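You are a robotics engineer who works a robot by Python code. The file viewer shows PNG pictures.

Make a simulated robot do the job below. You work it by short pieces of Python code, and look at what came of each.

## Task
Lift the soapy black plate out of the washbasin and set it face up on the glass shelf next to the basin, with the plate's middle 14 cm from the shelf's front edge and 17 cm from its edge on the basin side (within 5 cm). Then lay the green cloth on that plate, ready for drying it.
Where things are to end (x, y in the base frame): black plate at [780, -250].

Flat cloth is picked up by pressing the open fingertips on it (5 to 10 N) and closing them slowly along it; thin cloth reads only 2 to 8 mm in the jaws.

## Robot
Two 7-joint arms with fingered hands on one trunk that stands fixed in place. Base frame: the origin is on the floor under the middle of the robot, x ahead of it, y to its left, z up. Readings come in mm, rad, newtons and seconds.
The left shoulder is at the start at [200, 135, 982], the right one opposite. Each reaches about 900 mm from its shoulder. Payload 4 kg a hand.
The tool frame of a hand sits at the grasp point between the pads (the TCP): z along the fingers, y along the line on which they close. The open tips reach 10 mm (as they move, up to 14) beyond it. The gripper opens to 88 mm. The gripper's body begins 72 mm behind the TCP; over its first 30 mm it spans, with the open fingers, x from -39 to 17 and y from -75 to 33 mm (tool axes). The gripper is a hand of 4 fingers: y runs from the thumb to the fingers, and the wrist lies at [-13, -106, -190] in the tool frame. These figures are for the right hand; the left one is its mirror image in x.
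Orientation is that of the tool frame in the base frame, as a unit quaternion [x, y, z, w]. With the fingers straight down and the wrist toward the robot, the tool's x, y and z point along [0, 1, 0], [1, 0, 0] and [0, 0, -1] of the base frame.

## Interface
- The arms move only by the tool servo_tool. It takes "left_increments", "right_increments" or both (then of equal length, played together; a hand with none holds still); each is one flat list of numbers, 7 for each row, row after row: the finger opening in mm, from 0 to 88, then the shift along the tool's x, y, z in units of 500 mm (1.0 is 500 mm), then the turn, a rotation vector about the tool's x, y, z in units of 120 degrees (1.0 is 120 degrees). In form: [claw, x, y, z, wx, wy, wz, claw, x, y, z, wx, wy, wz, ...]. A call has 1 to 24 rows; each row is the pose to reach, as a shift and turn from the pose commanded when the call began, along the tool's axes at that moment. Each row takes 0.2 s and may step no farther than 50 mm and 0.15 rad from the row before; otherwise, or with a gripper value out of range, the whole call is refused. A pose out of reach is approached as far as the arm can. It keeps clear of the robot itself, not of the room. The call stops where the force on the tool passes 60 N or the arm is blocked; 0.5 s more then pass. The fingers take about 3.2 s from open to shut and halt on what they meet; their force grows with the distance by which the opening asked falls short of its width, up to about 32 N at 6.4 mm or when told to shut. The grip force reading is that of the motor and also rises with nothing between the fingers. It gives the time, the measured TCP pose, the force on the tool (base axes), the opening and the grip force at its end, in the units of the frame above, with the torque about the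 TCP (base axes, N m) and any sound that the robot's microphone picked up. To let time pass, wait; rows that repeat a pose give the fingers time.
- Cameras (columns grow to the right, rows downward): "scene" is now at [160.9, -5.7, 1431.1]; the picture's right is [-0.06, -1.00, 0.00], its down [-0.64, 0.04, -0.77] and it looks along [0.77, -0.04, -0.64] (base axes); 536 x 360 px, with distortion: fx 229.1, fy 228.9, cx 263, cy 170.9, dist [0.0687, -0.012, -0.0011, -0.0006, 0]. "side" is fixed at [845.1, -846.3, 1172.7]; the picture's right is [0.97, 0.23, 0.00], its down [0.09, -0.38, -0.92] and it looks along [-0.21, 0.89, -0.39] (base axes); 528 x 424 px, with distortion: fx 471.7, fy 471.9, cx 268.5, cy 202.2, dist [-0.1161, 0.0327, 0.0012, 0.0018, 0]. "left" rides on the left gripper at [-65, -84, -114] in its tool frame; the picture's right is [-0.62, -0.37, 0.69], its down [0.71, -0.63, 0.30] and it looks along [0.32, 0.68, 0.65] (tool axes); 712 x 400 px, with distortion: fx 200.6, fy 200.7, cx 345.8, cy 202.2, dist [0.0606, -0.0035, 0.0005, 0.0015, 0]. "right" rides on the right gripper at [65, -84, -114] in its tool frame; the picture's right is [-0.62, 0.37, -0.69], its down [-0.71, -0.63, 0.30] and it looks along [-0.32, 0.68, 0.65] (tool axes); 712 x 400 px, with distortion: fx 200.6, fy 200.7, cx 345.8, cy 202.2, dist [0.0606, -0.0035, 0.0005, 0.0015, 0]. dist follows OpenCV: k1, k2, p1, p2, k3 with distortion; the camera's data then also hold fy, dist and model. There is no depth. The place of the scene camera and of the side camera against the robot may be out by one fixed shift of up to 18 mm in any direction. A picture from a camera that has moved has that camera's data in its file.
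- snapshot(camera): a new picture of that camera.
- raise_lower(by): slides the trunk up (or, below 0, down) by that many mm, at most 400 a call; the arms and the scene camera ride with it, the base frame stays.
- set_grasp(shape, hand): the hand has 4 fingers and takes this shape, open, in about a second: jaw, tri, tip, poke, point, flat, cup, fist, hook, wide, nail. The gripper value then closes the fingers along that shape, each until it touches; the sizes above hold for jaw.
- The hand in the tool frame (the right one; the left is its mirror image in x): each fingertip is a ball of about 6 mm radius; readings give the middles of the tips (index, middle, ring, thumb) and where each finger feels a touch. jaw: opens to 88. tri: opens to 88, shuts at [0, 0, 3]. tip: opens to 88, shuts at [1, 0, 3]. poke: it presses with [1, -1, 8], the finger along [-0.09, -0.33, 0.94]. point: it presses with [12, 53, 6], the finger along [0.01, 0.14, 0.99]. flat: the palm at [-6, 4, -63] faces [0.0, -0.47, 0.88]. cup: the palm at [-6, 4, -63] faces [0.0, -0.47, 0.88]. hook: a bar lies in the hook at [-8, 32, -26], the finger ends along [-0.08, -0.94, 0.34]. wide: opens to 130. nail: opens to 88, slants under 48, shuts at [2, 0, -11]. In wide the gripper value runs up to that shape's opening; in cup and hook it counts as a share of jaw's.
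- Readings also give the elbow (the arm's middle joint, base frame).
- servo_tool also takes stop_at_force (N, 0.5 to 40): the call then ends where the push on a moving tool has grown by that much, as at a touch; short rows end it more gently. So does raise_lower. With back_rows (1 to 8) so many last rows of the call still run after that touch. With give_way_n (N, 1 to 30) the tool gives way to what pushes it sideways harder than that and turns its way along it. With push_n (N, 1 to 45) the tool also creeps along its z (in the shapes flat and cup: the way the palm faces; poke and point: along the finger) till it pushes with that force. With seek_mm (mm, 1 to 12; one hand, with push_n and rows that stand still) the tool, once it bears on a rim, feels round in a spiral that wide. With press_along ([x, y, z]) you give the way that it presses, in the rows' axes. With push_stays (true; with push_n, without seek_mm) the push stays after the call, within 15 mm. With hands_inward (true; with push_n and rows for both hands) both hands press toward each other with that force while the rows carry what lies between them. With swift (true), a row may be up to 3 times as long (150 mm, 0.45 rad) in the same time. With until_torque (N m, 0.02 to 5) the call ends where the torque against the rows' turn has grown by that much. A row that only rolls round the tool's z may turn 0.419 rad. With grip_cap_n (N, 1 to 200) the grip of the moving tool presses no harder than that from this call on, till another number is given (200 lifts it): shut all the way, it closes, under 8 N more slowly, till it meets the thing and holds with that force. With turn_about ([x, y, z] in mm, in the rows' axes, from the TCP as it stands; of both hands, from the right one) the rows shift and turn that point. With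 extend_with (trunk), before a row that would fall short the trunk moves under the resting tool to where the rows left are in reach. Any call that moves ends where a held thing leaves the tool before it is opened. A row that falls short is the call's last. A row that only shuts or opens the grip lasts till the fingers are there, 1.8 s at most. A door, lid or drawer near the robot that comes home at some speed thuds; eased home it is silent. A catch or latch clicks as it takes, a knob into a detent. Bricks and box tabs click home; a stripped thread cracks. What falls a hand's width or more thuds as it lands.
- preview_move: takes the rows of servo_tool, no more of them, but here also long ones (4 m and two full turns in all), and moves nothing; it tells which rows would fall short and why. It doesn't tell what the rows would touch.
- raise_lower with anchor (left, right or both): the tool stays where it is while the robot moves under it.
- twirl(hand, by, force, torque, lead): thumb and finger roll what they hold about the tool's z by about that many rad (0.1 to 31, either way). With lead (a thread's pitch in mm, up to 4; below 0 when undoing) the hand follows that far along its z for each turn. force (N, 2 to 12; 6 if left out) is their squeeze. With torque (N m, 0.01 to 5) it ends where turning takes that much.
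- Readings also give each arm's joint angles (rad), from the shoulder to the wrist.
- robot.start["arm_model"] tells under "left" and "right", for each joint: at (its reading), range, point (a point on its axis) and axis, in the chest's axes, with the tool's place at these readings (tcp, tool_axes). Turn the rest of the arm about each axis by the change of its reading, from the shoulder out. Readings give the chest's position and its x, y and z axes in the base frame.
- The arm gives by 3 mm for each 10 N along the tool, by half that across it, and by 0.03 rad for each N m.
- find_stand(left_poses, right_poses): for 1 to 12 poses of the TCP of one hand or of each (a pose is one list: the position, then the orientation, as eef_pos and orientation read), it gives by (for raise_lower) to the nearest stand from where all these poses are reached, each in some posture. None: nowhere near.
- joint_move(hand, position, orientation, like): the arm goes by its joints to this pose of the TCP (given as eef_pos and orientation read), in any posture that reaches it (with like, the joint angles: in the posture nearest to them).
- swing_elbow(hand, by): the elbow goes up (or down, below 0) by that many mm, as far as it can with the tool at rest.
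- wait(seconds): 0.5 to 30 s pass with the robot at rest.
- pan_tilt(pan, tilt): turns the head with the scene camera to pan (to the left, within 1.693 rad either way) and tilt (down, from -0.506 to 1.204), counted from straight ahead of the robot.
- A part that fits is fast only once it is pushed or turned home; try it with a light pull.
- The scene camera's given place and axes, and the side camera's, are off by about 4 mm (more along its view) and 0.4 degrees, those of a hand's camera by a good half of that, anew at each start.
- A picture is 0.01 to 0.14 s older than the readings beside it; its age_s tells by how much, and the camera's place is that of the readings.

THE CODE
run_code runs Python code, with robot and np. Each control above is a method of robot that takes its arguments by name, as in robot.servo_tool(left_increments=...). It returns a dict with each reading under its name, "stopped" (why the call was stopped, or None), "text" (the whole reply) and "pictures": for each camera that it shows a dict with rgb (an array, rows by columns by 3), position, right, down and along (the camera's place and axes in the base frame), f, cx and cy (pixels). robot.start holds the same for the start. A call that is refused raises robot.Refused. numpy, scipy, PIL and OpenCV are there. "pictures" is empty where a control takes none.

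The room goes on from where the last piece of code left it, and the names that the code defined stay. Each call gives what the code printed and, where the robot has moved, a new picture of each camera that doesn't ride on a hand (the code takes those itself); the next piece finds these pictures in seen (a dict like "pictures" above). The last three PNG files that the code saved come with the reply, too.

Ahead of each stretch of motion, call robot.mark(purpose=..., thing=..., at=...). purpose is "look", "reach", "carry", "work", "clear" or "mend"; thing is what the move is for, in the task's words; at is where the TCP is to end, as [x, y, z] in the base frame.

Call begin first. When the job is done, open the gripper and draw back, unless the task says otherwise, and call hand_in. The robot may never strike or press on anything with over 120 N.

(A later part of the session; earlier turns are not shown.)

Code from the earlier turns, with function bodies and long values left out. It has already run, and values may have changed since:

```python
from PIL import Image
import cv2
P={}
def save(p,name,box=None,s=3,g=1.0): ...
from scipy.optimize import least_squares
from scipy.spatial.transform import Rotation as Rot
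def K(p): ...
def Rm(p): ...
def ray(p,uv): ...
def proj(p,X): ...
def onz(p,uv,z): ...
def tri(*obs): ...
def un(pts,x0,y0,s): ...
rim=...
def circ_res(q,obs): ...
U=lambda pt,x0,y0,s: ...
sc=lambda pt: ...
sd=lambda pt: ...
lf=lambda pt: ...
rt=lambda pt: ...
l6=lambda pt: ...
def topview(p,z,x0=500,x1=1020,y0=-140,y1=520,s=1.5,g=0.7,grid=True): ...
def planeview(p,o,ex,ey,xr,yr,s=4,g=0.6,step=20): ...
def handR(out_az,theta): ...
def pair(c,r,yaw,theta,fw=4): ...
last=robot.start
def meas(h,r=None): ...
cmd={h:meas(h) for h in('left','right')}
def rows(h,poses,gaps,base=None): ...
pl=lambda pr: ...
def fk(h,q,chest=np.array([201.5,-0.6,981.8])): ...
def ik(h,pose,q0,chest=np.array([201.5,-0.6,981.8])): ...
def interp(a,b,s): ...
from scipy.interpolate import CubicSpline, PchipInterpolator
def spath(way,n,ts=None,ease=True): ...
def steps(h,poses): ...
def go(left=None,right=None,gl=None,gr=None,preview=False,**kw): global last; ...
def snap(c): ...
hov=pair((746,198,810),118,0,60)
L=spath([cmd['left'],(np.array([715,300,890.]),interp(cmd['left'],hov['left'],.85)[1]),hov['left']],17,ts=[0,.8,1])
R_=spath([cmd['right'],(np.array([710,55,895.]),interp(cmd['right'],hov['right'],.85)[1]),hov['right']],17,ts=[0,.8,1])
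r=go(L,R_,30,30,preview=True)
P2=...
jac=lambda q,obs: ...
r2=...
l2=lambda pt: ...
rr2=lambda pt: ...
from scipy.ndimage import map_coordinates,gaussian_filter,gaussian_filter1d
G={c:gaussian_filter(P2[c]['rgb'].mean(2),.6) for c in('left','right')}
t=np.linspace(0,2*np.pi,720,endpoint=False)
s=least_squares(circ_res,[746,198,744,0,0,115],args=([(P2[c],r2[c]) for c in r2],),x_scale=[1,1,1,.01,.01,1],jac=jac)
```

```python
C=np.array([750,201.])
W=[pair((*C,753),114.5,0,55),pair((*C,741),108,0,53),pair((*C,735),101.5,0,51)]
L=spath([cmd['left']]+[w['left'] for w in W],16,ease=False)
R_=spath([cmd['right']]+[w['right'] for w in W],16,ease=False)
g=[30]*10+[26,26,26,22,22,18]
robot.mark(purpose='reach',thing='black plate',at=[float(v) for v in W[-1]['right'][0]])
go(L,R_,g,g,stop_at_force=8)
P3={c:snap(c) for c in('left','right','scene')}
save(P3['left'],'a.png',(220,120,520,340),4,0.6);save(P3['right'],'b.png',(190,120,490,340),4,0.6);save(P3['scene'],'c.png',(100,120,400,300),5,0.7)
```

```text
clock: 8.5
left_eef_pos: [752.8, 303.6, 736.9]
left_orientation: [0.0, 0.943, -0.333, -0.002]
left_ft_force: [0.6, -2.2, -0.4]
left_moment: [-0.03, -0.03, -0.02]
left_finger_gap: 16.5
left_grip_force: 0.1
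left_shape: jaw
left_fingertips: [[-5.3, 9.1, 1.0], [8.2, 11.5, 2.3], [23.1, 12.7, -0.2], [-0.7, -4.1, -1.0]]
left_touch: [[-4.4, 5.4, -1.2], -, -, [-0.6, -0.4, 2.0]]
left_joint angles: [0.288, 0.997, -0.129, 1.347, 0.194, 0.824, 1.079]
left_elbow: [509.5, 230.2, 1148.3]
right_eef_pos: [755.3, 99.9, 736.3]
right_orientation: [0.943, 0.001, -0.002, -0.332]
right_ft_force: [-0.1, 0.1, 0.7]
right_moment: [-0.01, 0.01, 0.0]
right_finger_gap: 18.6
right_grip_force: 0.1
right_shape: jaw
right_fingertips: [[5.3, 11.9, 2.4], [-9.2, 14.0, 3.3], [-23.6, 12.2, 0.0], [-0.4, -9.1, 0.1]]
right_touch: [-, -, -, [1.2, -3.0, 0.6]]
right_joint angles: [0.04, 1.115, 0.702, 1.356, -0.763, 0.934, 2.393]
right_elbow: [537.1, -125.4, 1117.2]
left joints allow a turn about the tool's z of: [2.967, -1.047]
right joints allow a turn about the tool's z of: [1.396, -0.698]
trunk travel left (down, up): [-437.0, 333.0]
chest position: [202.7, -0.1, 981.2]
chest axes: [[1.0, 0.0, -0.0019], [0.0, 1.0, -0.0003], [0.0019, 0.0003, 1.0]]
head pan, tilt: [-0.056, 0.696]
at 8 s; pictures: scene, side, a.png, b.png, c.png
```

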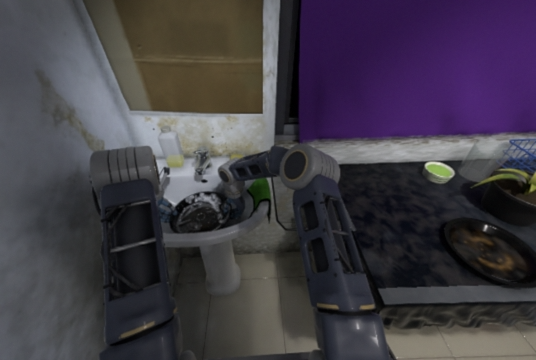

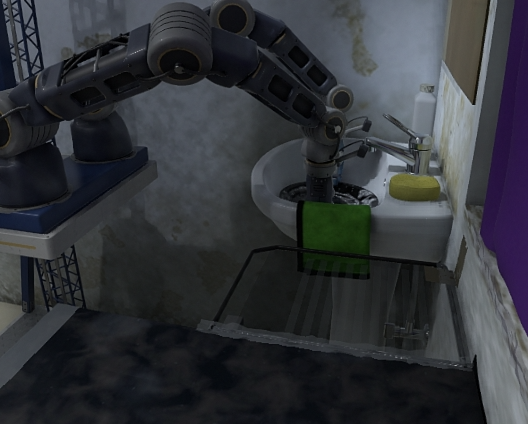

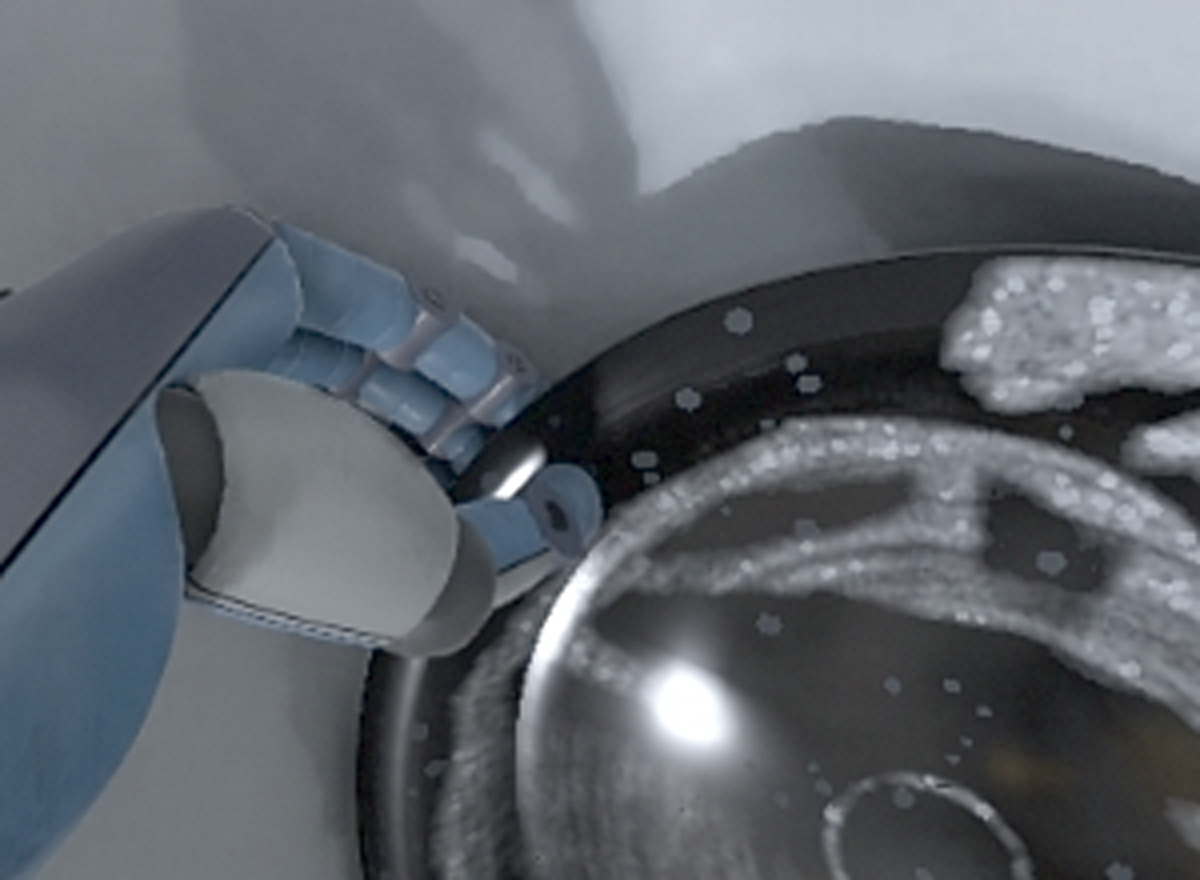

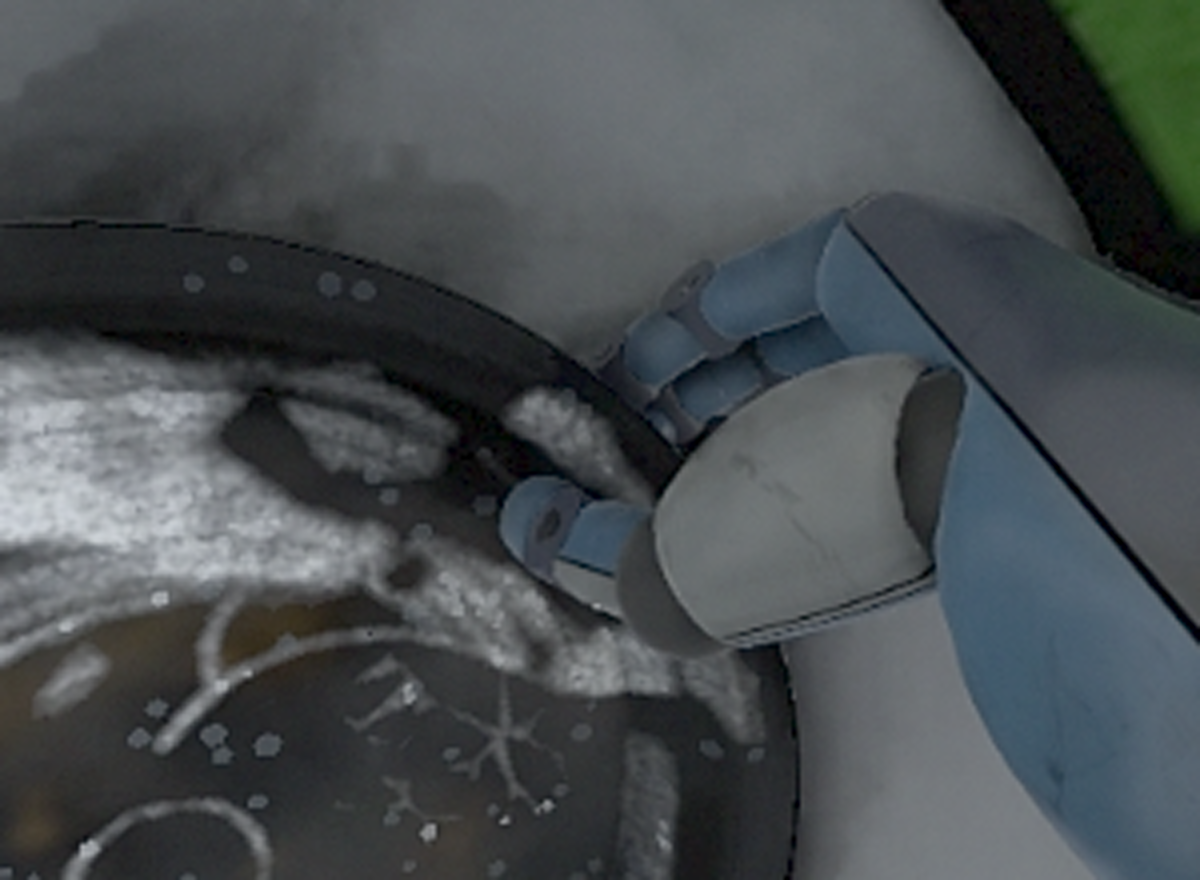

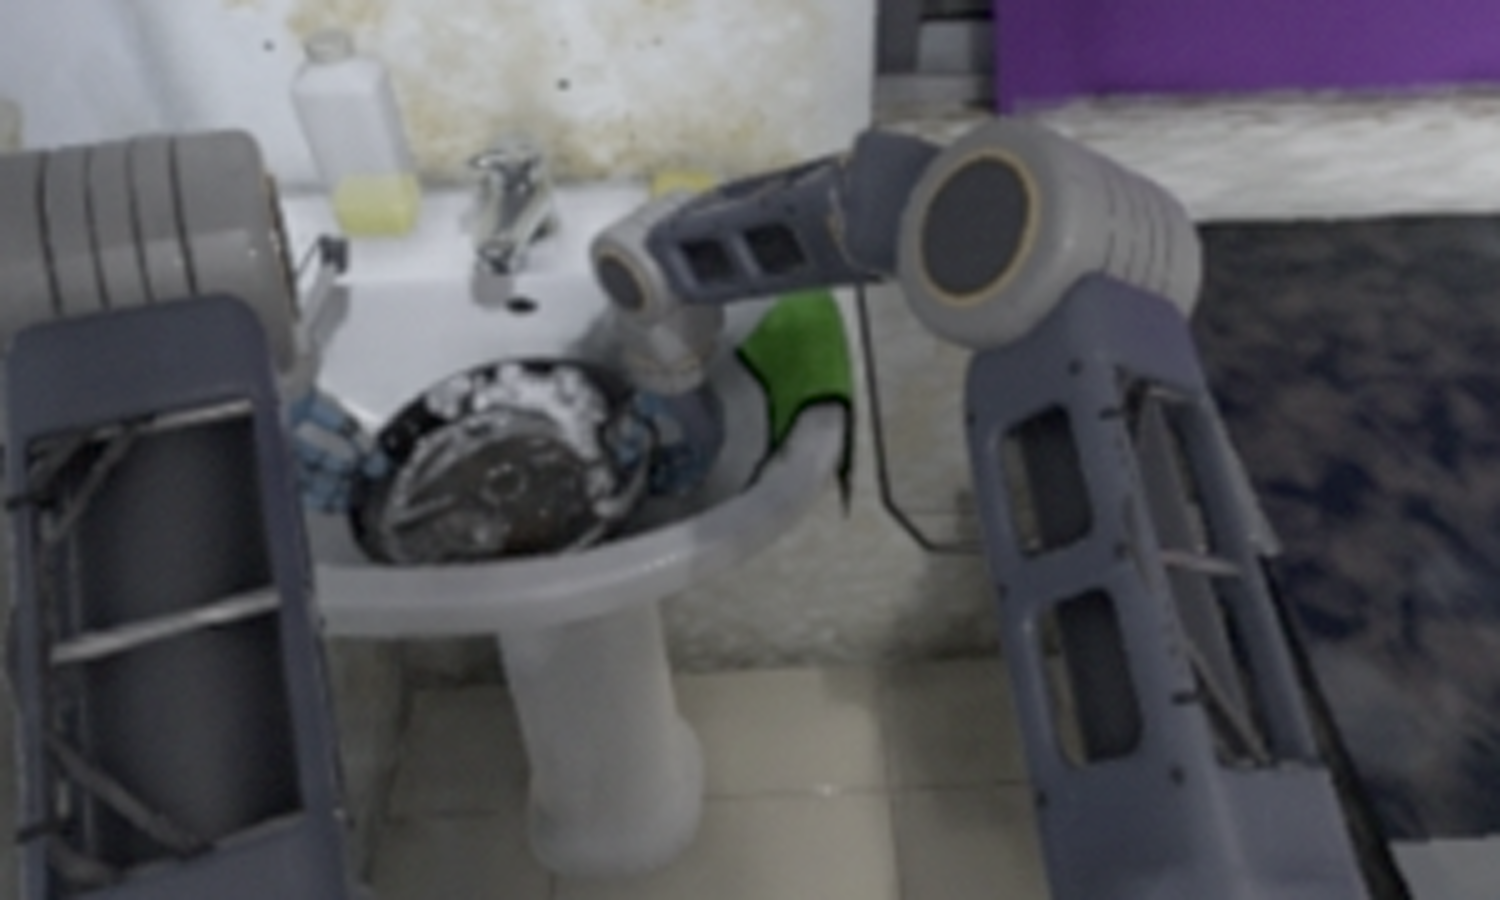

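```python
go([cmd['left']]*2,[cmd['right']]*2,0,0,grip_cap_n=16)
P3={c:snap(c) for c in('left','right')}
save(P3['left'],'a.png',(220,120,520,340),4,0.6);save(P3['right'],'b.png',(190,120,490,340),4,0.6)
```

```text
clock: 10.4
left_eef_pos: [752.9, 304.1, 737.1]
left_orientation: [0.002, 0.943, -0.334, -0.001]
left_ft_force: [-1.1, 0.5, 0.2]
left_mean force: [-0.35, 0.2, -0.42]
left_moment: [0.01, -0.08, -0.05]
left_finger_gap: 4.6
left_grip_force: 15.8
left_shape: jaw
left_fingertips: [[-5.0, 5.9, 1.1], [9.8, 5.8, 3.3], [23.2, 4.7, -0.9], [-0.8, -5.3, 0.8]]
left_touch: [[-4.9, 2.0, -1.0], [10.0, 1.9, 3.5], [22.4, 2.0, -3.3], [-1.4, -1.2, 0.8]]
left_joint angles: [0.288, 0.997, -0.129, 1.349, 0.194, 0.82, 1.075]
left_elbow: [509.5, 230.2, 1148.3]
right_eef_pos: [755.1, 99.7, 736.1]
right_orientation: [0.944, 0.002, -0.002, -0.331]
right_ft_force: [-0.1, -0.3, 0.3]
right_mean force: [-0.14, -0.02, -0.25]
right_moment: [-0.01, -0.02, 0.02]
right_finger_gap: 1.0
right_grip_force: 16.3
right_shape: jaw
right_fingertips: [[2.0, 1.4, 2.4], [-10.6, 1.8, 3.4], [-23.2, 1.6, -1.0], [-0.4, -9.1, 0.1]]
right_touch: [[1.8, -2.4, 2.3], [-8.7, -2.4, 2.7], [-22.2, -4.3, -1.4], [-0.2, -5.0, 1.0]]
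right_joint angles: [0.042, 1.114, 0.702, 1.358, -0.763, 0.934, 2.393]
right_elbow: [537.1, -125.4, 1117.2]
left joints allow a turn about the tool's z of: [2.967, -1.047]
right joints allow a turn about the tool's z of: [1.396, -0.698]
trunk travel left (down, up): [-437.0, 333.0]
chest position: [202.6, -0.1, 981.2]
chest axes: [[1.0, 0.0, -0.0019], [0.0, 1.0, -0.0003], [0.0019, 0.0003, 1.0]]
head pan, tilt: [-0.056, 0.696]
at 10 s; pictures: scene, side, a.png, b.png
```

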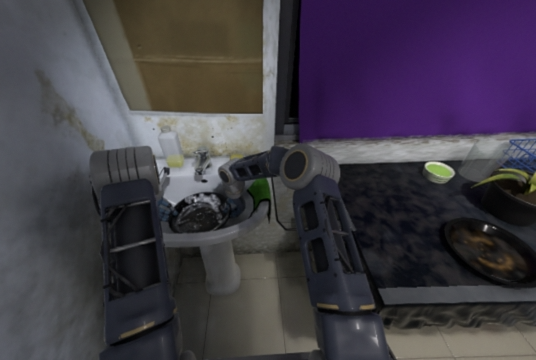

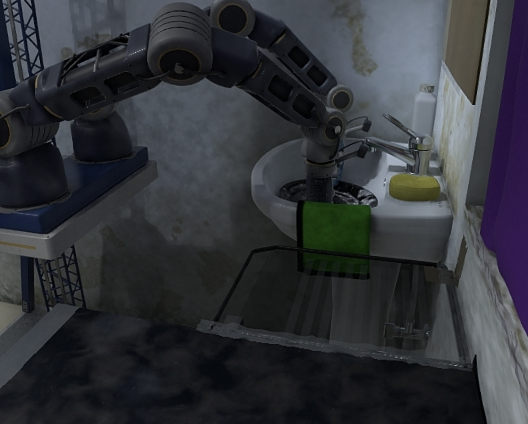

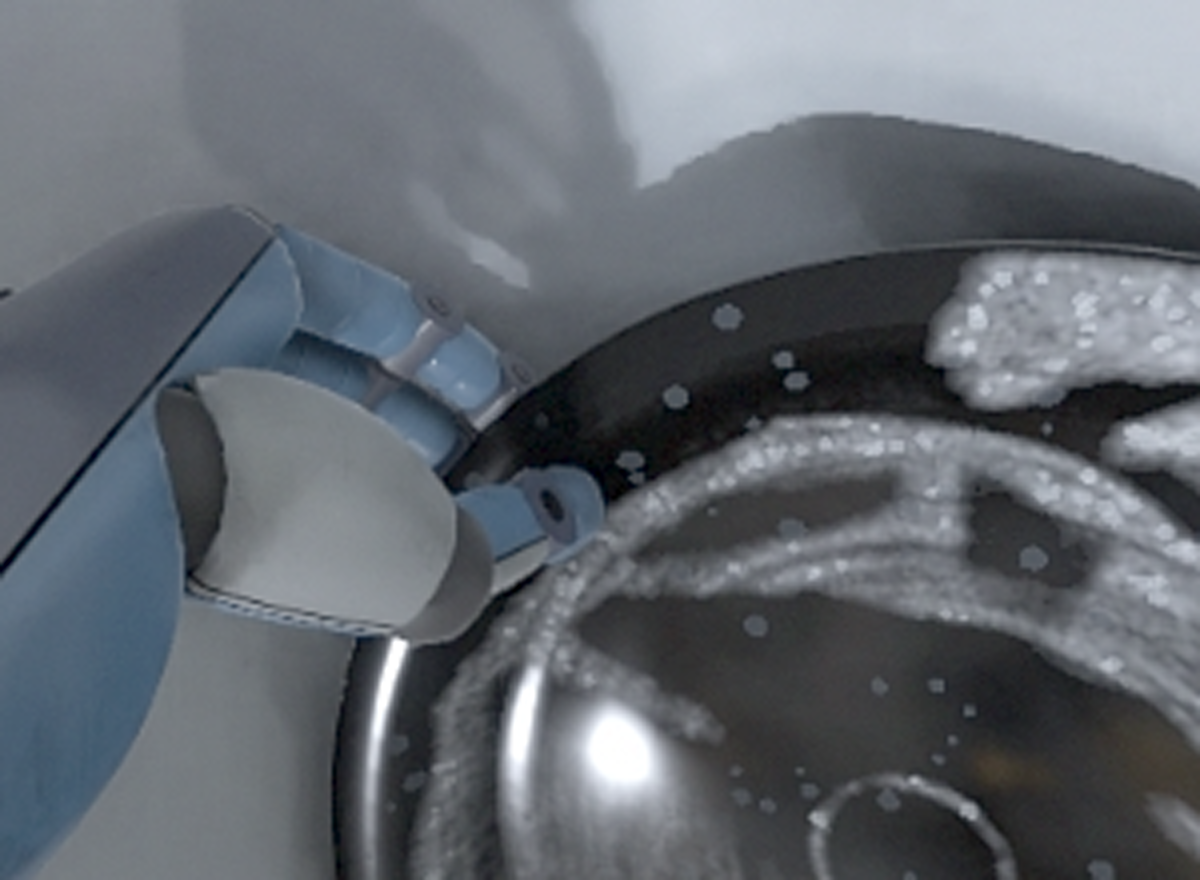

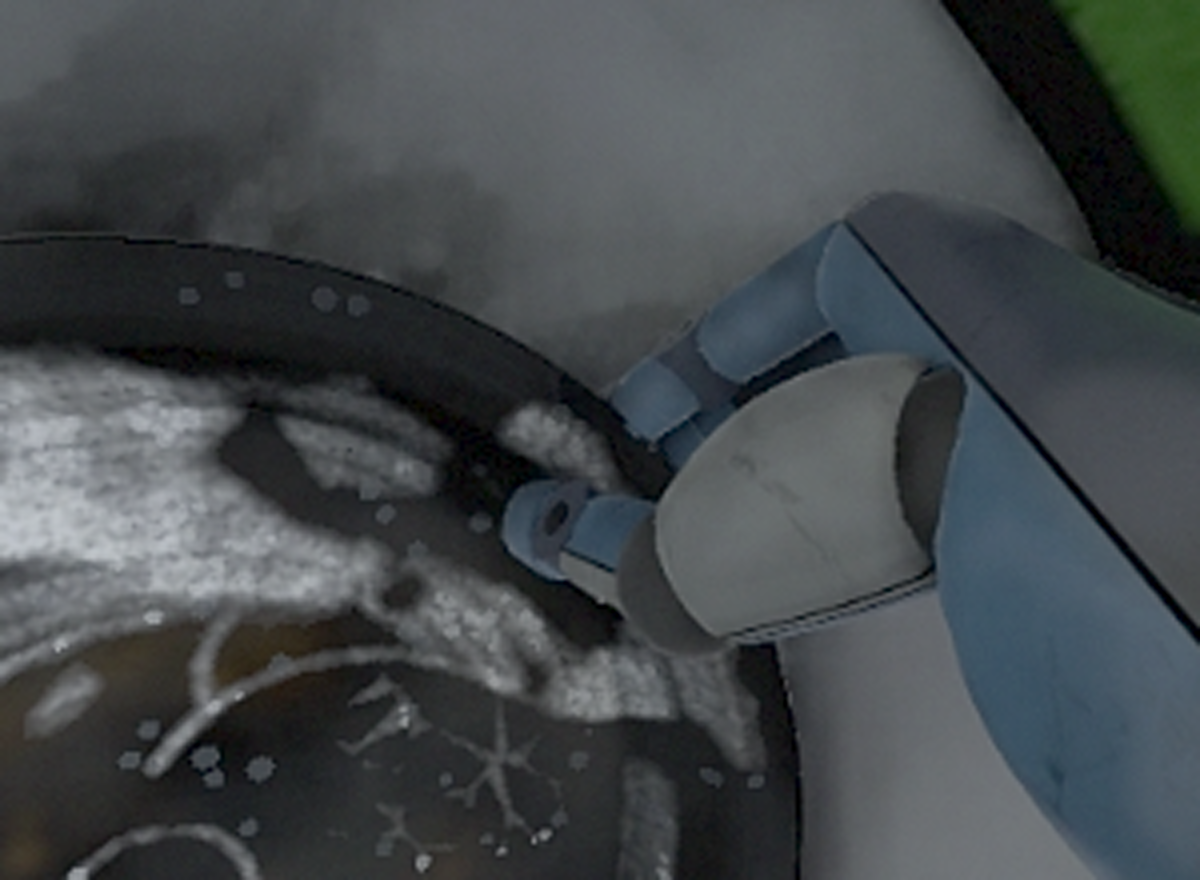

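```python
robot.mark(purpose='carry',thing='black plate',at=[800.,-354.,768.])
def pairpath(way,n,ts=None,r=101.5,th=51,ease=True):
    way=np.array(way,float)
    if ts is None:
        d=np.linalg.norm(np.diff(way[:,:3],axis=0),axis=1);ts=np.r_[0,np.cumsum(d)]/d.sum()
    s=np.arange(1,n+1)/n
    if ease: s=0.4*s+0.6*(0.5-0.5*np.cos(np.pi*s))
    q=PchipInterpolator(ts,way)(s)
    pp=[pair(v[:3],r,v[3],th) for v in q]
    return [p['left'] for p in pp],[p['right'] for p in pp],q
L,R_,q=pairpath([(750,201,735,0),(742,199,800,0)],6)
go(L,R_,0,0)
P4={c:snap(c) for c in('left','right','side','scene')}
save(P4['left'],'a.png',None,2,0.6);save(P4['right'],'b.png',None,2,0.6);save(P4['side'],'c.png',(230,80,450,260),6,0.7)
```

```text
clock: 12.1
left_eef_pos: [747.0, 302.2, 799.9]
left_orientation: [0.001, 0.943, -0.334, -0.001]
left_ft_force: [-0.3, -0.7, 0.5]
left_moment: [0.0, -0.03, -0.08]
left_finger_gap: 3.6
left_grip_force: 16.0
left_shape: jaw
left_fingertips: [[-5.0, 5.9, 1.1], [10.8, 3.4, 3.4], [23.7, 3.8, -1.3], [-0.8, -5.3, 0.8]]
left_touch: [[-6.8, 2.7, -0.3], [11.2, 1.5, 2.4], [20.5, 2.1, -3.5], [-0.9, -1.9, 0.4]]
left_joint angles: [0.278, 0.869, -0.147, 1.386, 0.183, 0.913, 1.08]
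left_elbow: [484.2, 221.9, 1187.0]
right_eef_pos: [746.3, 97.6, 801.6]
right_orientation: [0.943, 0.002, -0.002, -0.332]
right_ft_force: [0.3, -0.4, -0.8]
right_moment: [0.01, 0.0, 0.07]
right_finger_gap: 1.1
right_grip_force: 16.8
right_shape: jaw
right_fingertips: [[2.0, 1.4, 2.4], [-10.7, 2.1, 2.9], [-23.0, 0.7, -0.7], [-0.4, -9.1, 0.1]]
right_touch: [[1.7, -2.0, 2.1], [-9.4, -3.5, 2.5], -, [0.5, -4.8, 1.0]]
right_joint angles: [0.082, 0.997, 0.763, 1.4, -0.712, 1.018, 2.382]
right_elbow: [516.8, -135.3, 1155.9]
left joints allow a turn about the tool's z of: [3.142, -1.047]
right joints allow a turn about the tool's z of: [1.396, -0.873]
trunk travel left (down, up): [-437.0, 333.0]
chest position: [202.7, -0.1, 981.1]
chest axes: [[1.0, 0.0, -0.0019], [0.0, 1.0, -0.0003], [0.0019, 0.0003, 1.0]]
head pan, tilt: [-0.056, 0.696]
at 12 s; pictures: scene, side, a.png, b.png, c.png
```

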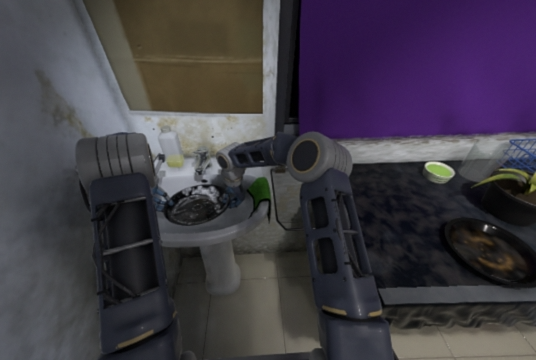

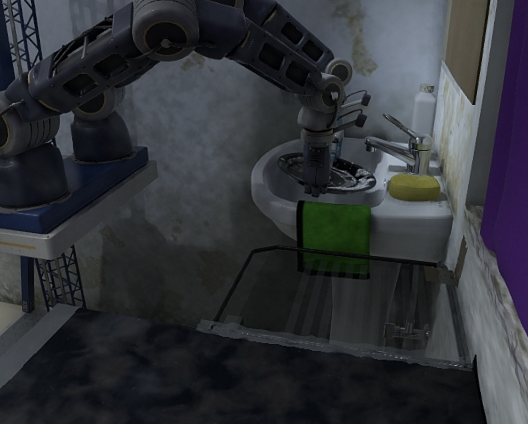

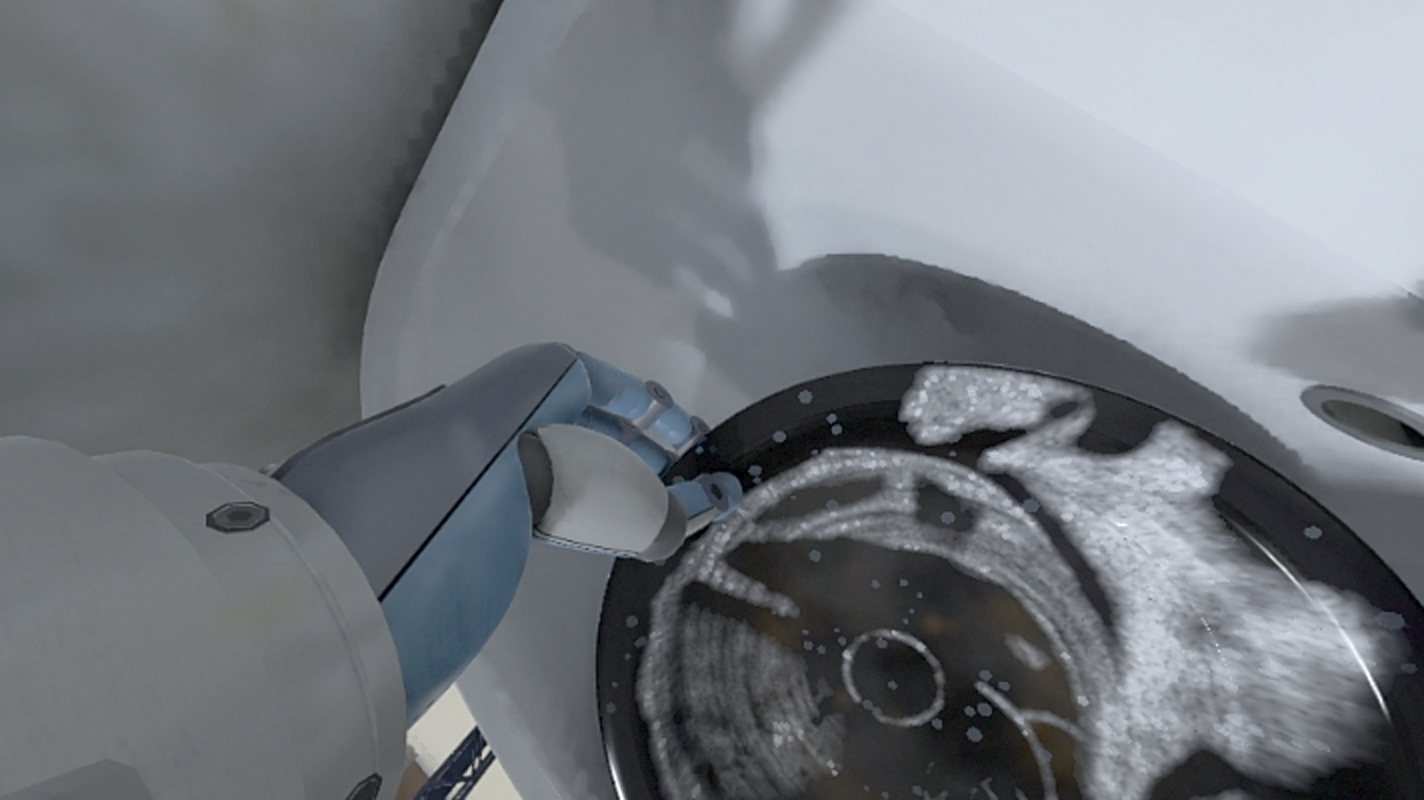

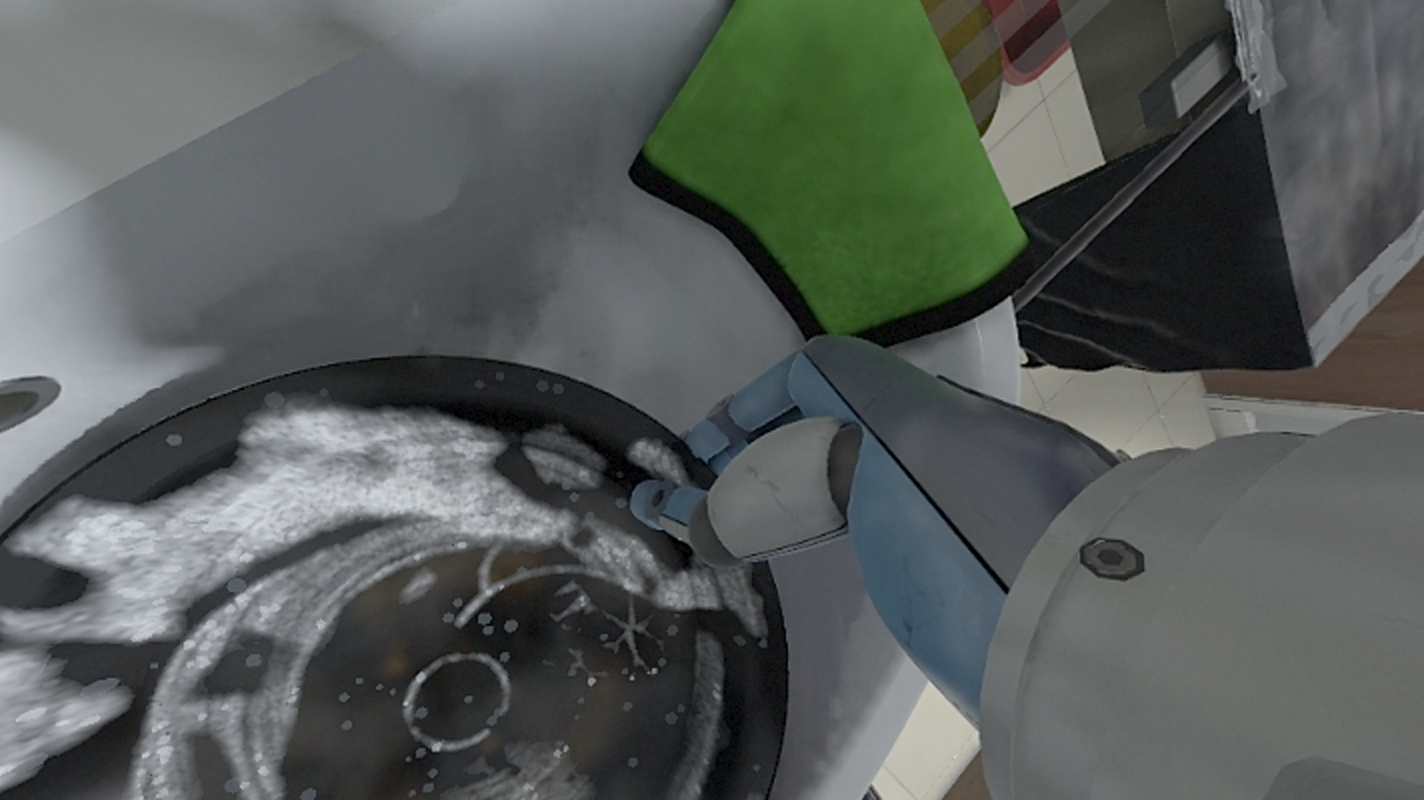

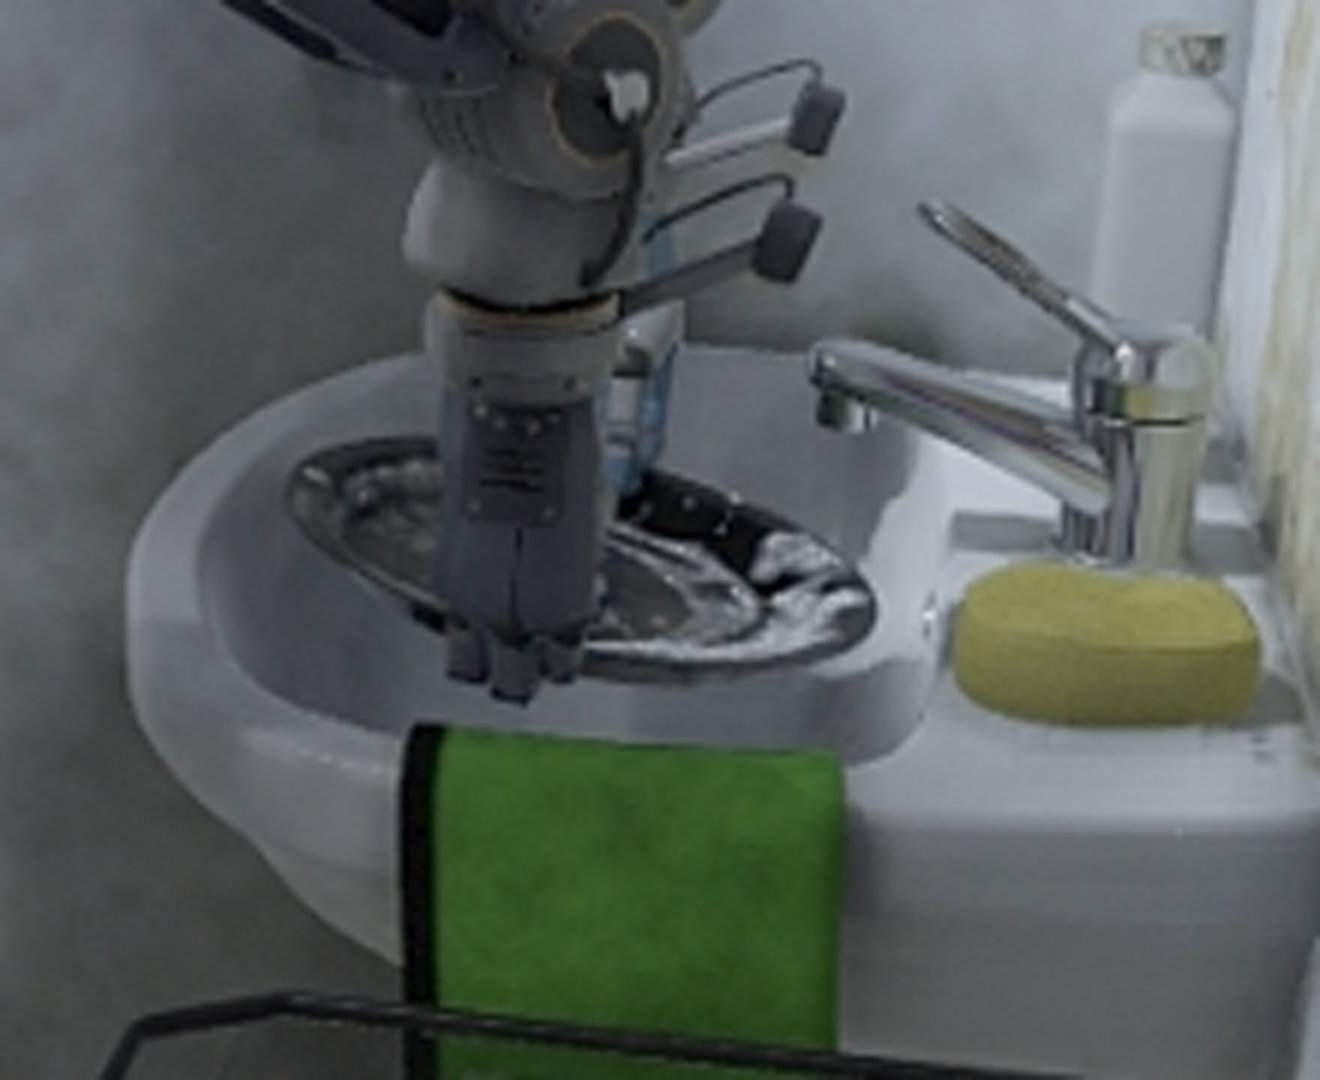

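```python
r4={'left':un([(700,440),(780,388),(930,361),(1050,372),(1200,428),(1330,508),(1415,590),(612,560),(597,650),(603,740),(618,798)],0,0,2),
'right':un([(80,472),(200,402),(320,364),(430,355),(550,370),(650,412),(775,580),(789,680),(783,770)],0,0,2),
'side':un([(285,497),(320,447),(400,436),(700,483),(800,525),(877,605),(820,660),(680,682),(340,565)],230,80,6)}
s=least_squares(circ_res,[742,199,808,0.1,0,115],args=([(P4[c],r4[c]) for c in r4],),x_scale=[1,1,1,.01,.01,1],jac=jac)
print(s.x.round(3).tolist(),np.abs(s.fun).mean())
A=[];B=[]
for (a,b),(c,d) in zip([((930,623),(425,643)),((1003,634),(427,585)),((1043,612),(390,560)),((1279,528),(193,456))],[((893,677),(457,702)),((982,686),(460,624)),((1027,652),(418,585)),((1313,532),(174,440))]):
    X=tri(l2(a),rr2(b))[0];Y,e=tri((P4['left'],U(c,0,0,2)),(P4['right'],U(d,0,0,2)));print(X,Y,e,(Y-X).round(1))
```

```text
[743.003, 199.404, 805.593, 0.177, -0.002, 117.408] 2.1843634937102427
[748.  206.4 725.8] [737.9 207.9 790.4] [1.5, 1.5] [-10.1   1.5  64.6]
[767.8 187.7 724.3] [757.6 188.8 787. ] [1.5, 1.5] [-10.2   1.1  62.7]
[787.4 187.5 724.6] [777.1 188.1 783.2] [2.3, 2.3] [-10.3   0.6  58.6]
[860.4 185.7 741.9] [851.9 185.6 789.2] [2.9, 2.9] [-8.5 -0.1 47.3]
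at 12 s; pictures: none, as the robot has not moved
```

```python
def pair2(v,r=101.5,th=51):
    c=np.array(v[:3],float);Q=Rot.from_euler('z',v[3],degrees=True)*Rot.from_euler('y',v[4],degrees=True)
    b=pair((0,0,0),r,0,th)
    return {h:(c+Q.apply(b[h][0]),Q*b[h][1]) for h in b}
def pairpath2(way,n,ease=True):
    way=np.array(way,float)
    d=np.linalg.norm(np.diff(way[:,:3],axis=0),axis=1);ts=np.r_[0,np.cumsum(d)]/d.sum()
    s=np.arange(1,n+1)/n
    if ease: s=0.4*s+0.6*(0.5-0.5*np.cos(np.pi*s))
    q=PchipInterpolator(ts,way)(s);pp=[pair2(v) for v in q]
    return [p['left'] for p in pp],[p['right'] for p in pp],q
L,R_,q=pairpath2([(742,199,800,0,0),(717,186,842,0,0),(686,135,878,1,-2),(680,20,895,3,-5),(715,-130,895,6,-8),(765,-235,875,9,-8.7),(778,-256,835,10,-8.7),(778,-256,792,10,-8.7)],24)
r=go(L,R_,0,0,preview=True)
if 'every row is in reach' in r['text']:
    go(L,R_,0,0)
    P5={c:snap(c) for c in('left','right','side','scene')}
    save(P5['left'],'a.png',None,2,0.6);save(P5['right'],'b.png',None,2,0.6);save(P5['side'],'c.png',(170,120,510,400),4,0.6)
```

```text
[(np.float64(33.8), 0.018), (np.float64(34.2), 0.018)]
every row is in reach
left fingertips at the last pose, as now bent (base frame): [[769.0, -149.0, 789.0], [754.0, -155.0, 787.0], [742.0, -154.0, 788.0], [766.0, -158.0, 796.0]]
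right fingertips at the last pose, as now bent (base frame): [[802.0, -354.0, 793.0], [791.0, -356.0, 790.0], [778.0, -360.0, 792.0], [798.0, -348.0, 799.0]]
clock: 17.3
left_eef_pos: [764.9, -154.1, 792.3]
left_orientation: [-0.057, 0.939, -0.324, 0.101]
left_ft_force: [-1.2, 1.6, -1.0]
left_moment: [-0.02, 0.01, -0.05]
left_finger_gap: 3.5
left_grip_force: 16.0
left_shape: jaw
left_fingertips: [[-5.7, 5.6, 2.1], [10.3, 3.6, 2.7], [23.5, 3.0, -1.5], [-0.8, -5.3, 0.8]]
left_touch: [[-6.3, 2.8, 0.2], [9.1, 0.4, 2.5], -, [0.4, -1.0, 2.1]]
left_joint angles: [-0.578, 0.901, -0.176, 1.365, 0.101, 0.742, 2.15]
left_elbow: [457.0, -27.6, 1177.5]
right_eef_pos: [799.8, -355.7, 795.1]
right_orientation: [0.934, 0.106, 0.043, -0.338]
right_ft_force: [0.2, -0.7, -0.8]
right_moment: [0.01, 0.0, 0.06]
right_finger_gap: 0.0
right_grip_force: 16.2
right_shape: jaw
right_fingertips: [[5.9, 3.2, 2.3], [-11.3, 1.2, 3.2], [-23.0, 0.7, -0.7], [1.1, -7.8, 2.4]]
right_touch: [[7.0, -1.3, 2.1], [-10.3, -2.6, 3.2], [-22.0, -5.2, -0.6], [0.0, -4.1, 1.2]]
right_joint angles: [0.817, 1.169, 0.841, 1.093, -0.754, 1.052, 1.342]
right_elbow: [453.6, -365.5, 1100.7]
left joints allow a turn about the tool's z of: [6.283, -1.571]
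right joints allow a turn about the tool's z of: [0.524, -2.094]
trunk travel left (down, up): [-437.0, 333.0]
chest position: [202.4, -0.7, 981.4]
chest axes: [[1.0, 0.0, -0.0018], [0.0, 1.0, 0.0006], [0.0018, -0.0006, 1.0]]
head pan, tilt: [-0.056, 0.696]
at 17 s; pictures: scene, side, a.png, b.png, c.png
```

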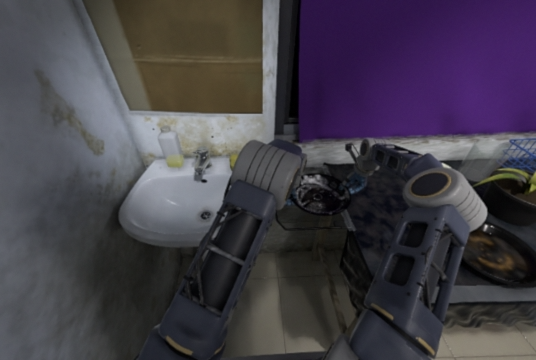

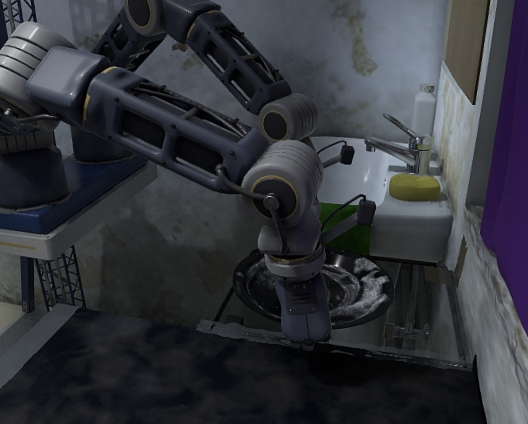

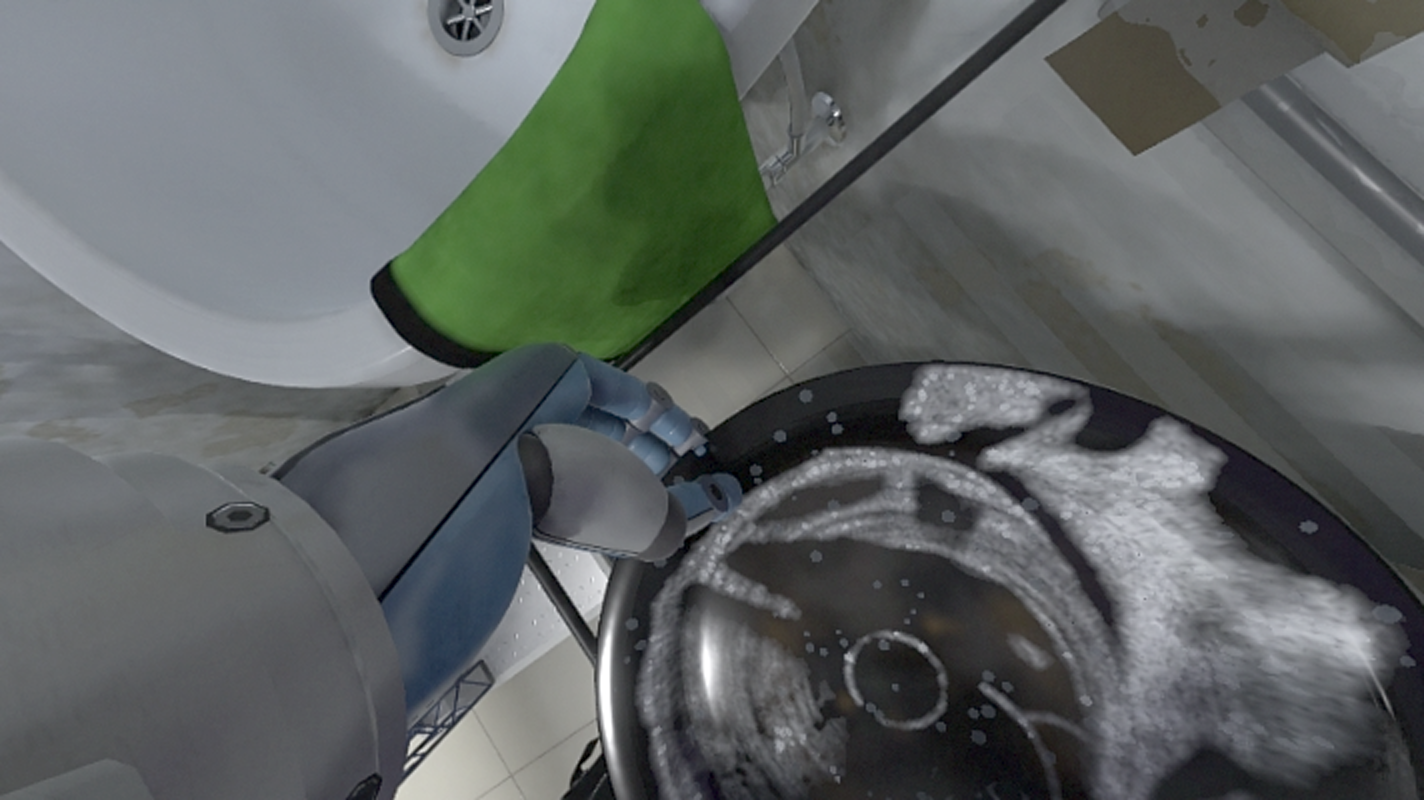

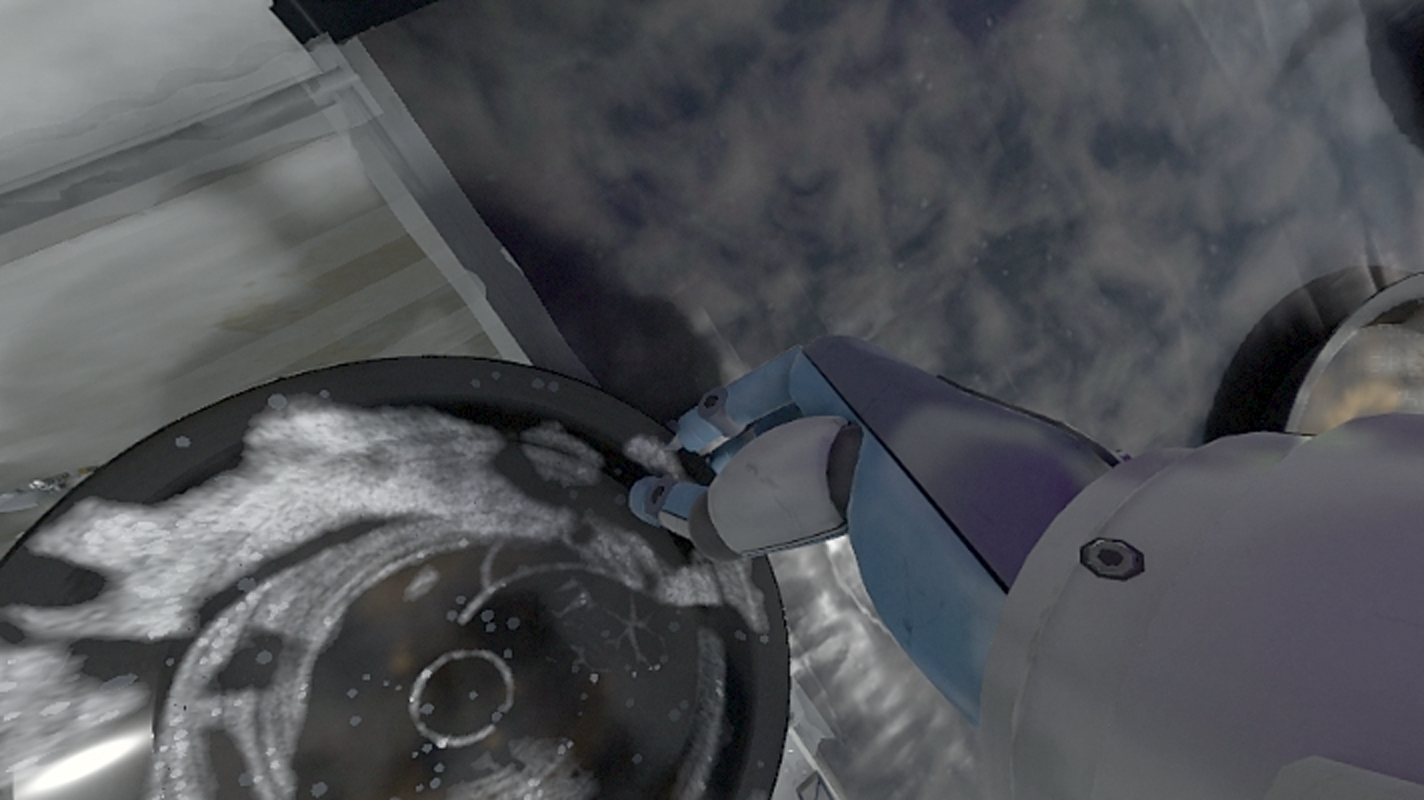

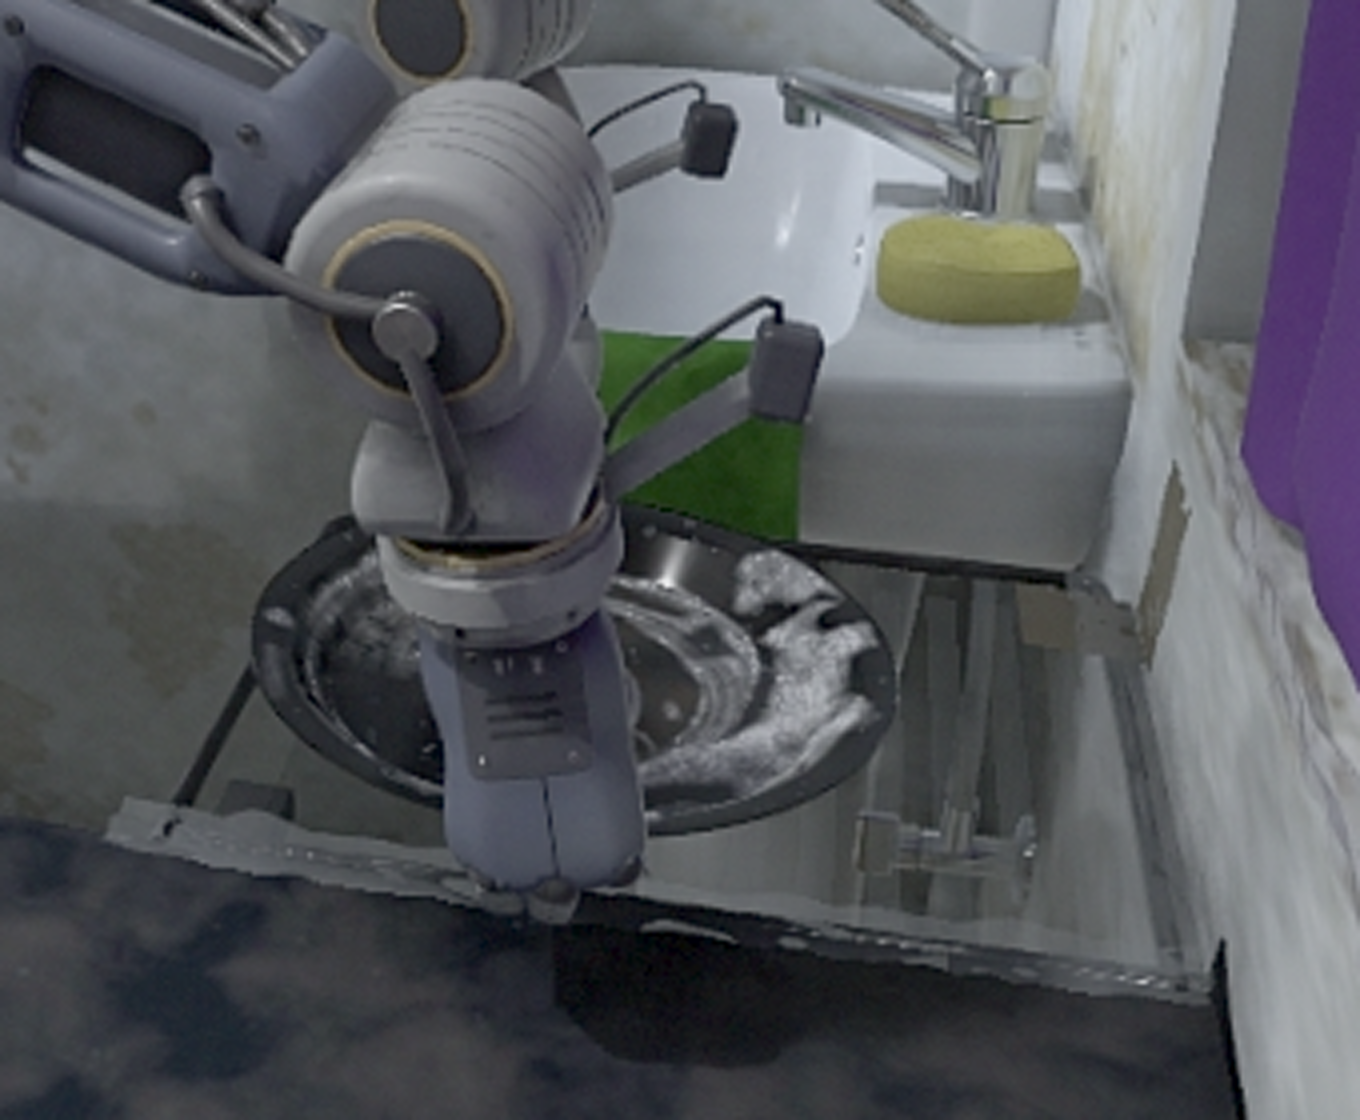

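```python
zs=[788,783,778,774,771,769,767,765,763,761,759,757]
pp=[pair2((778+min(i+1,3)*.7,-256,z,10,-8.7)) for i,z in enumerate(zs)]
r=go([p['left'] for p in pp],[p['right'] for p in pp],0,0,stop_at_force=3.5)
P6={c:snap(c) for c in('left','right','side','scene')}
save(P6['left'],'a.png',None,2,0.6);save(P6['right'],'b.png',None,2,0.6);save(P6['side'],'c.png',(170,120,510,400),4,0.6)
```

```text
clock: 19.3
left_eef_pos: [767.1, -154.6, 771.8]
left_orientation: [-0.057, 0.939, -0.323, 0.101]
left_ft_force: [0.7, 0.7, 0.0]
left_moment: [0.03, -0.04, -0.05]
left_finger_gap: 3.6
left_grip_force: 16.2
left_shape: jaw
left_fingertips: [[-4.7, 5.1, 1.0], [10.3, 3.6, 2.7], [23.5, 3.0, -1.5], [0.1, -5.6, 0.5]]
left_touch: [[-6.0, 1.4, -0.3], [9.5, 0.1, 1.6], [21.8, -1.5, -3.9], [0.0, -1.4, 1.8]]
left_joint angles: [-0.574, 0.941, -0.175, 1.358, 0.108, 0.71, 2.147]
left_elbow: [468.3, -29.9, 1166.5]
right_eef_pos: [802.6, -354.1, 773.3]
right_orientation: [0.934, 0.106, 0.043, -0.338]
right_ft_force: [0.1, -0.9, -0.8]
right_moment: [0.06, 0.0, 0.1]
right_finger_gap: 0.0
right_grip_force: 15.8
right_shape: jaw
right_fingertips: [[1.7, 2.0, 2.9], [-11.3, 1.2, 3.2], [-23.0, 0.7, -0.7], [0.5, -8.3, 1.7]]
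right_touch: [[2.0, -1.2, 2.2], [-9.6, -3.1, 2.8], [-20.9, -5.1, -0.8], [0.2, -4.7, 1.7]]
right_joint angles: [0.803, 1.204, 0.819, 1.082, -0.761, 1.019, 1.339]
right_elbow: [461.8, -365.0, 1085.7]
left joints allow a turn about the tool's z of: [6.283, -1.571]
right joints allow a turn about the tool's z of: [0.524, -2.094]
trunk travel left (down, up): [-437.0, 333.0]
chest position: [202.4, -0.7, 981.3]
chest axes: [[1.0, 0.0, -0.0018], [0.0, 1.0, 0.0006], [0.0018, -0.0006, 1.0]]
head pan, tilt: [-0.056, 0.696]
stopped in row 8 (left hand): the force on the tool changed by as much as was asked; the commanded pose now lies on the row's line, as far along as the tool got
at 19 s; pictures: scene, side, a.png, b.png, c.png
```

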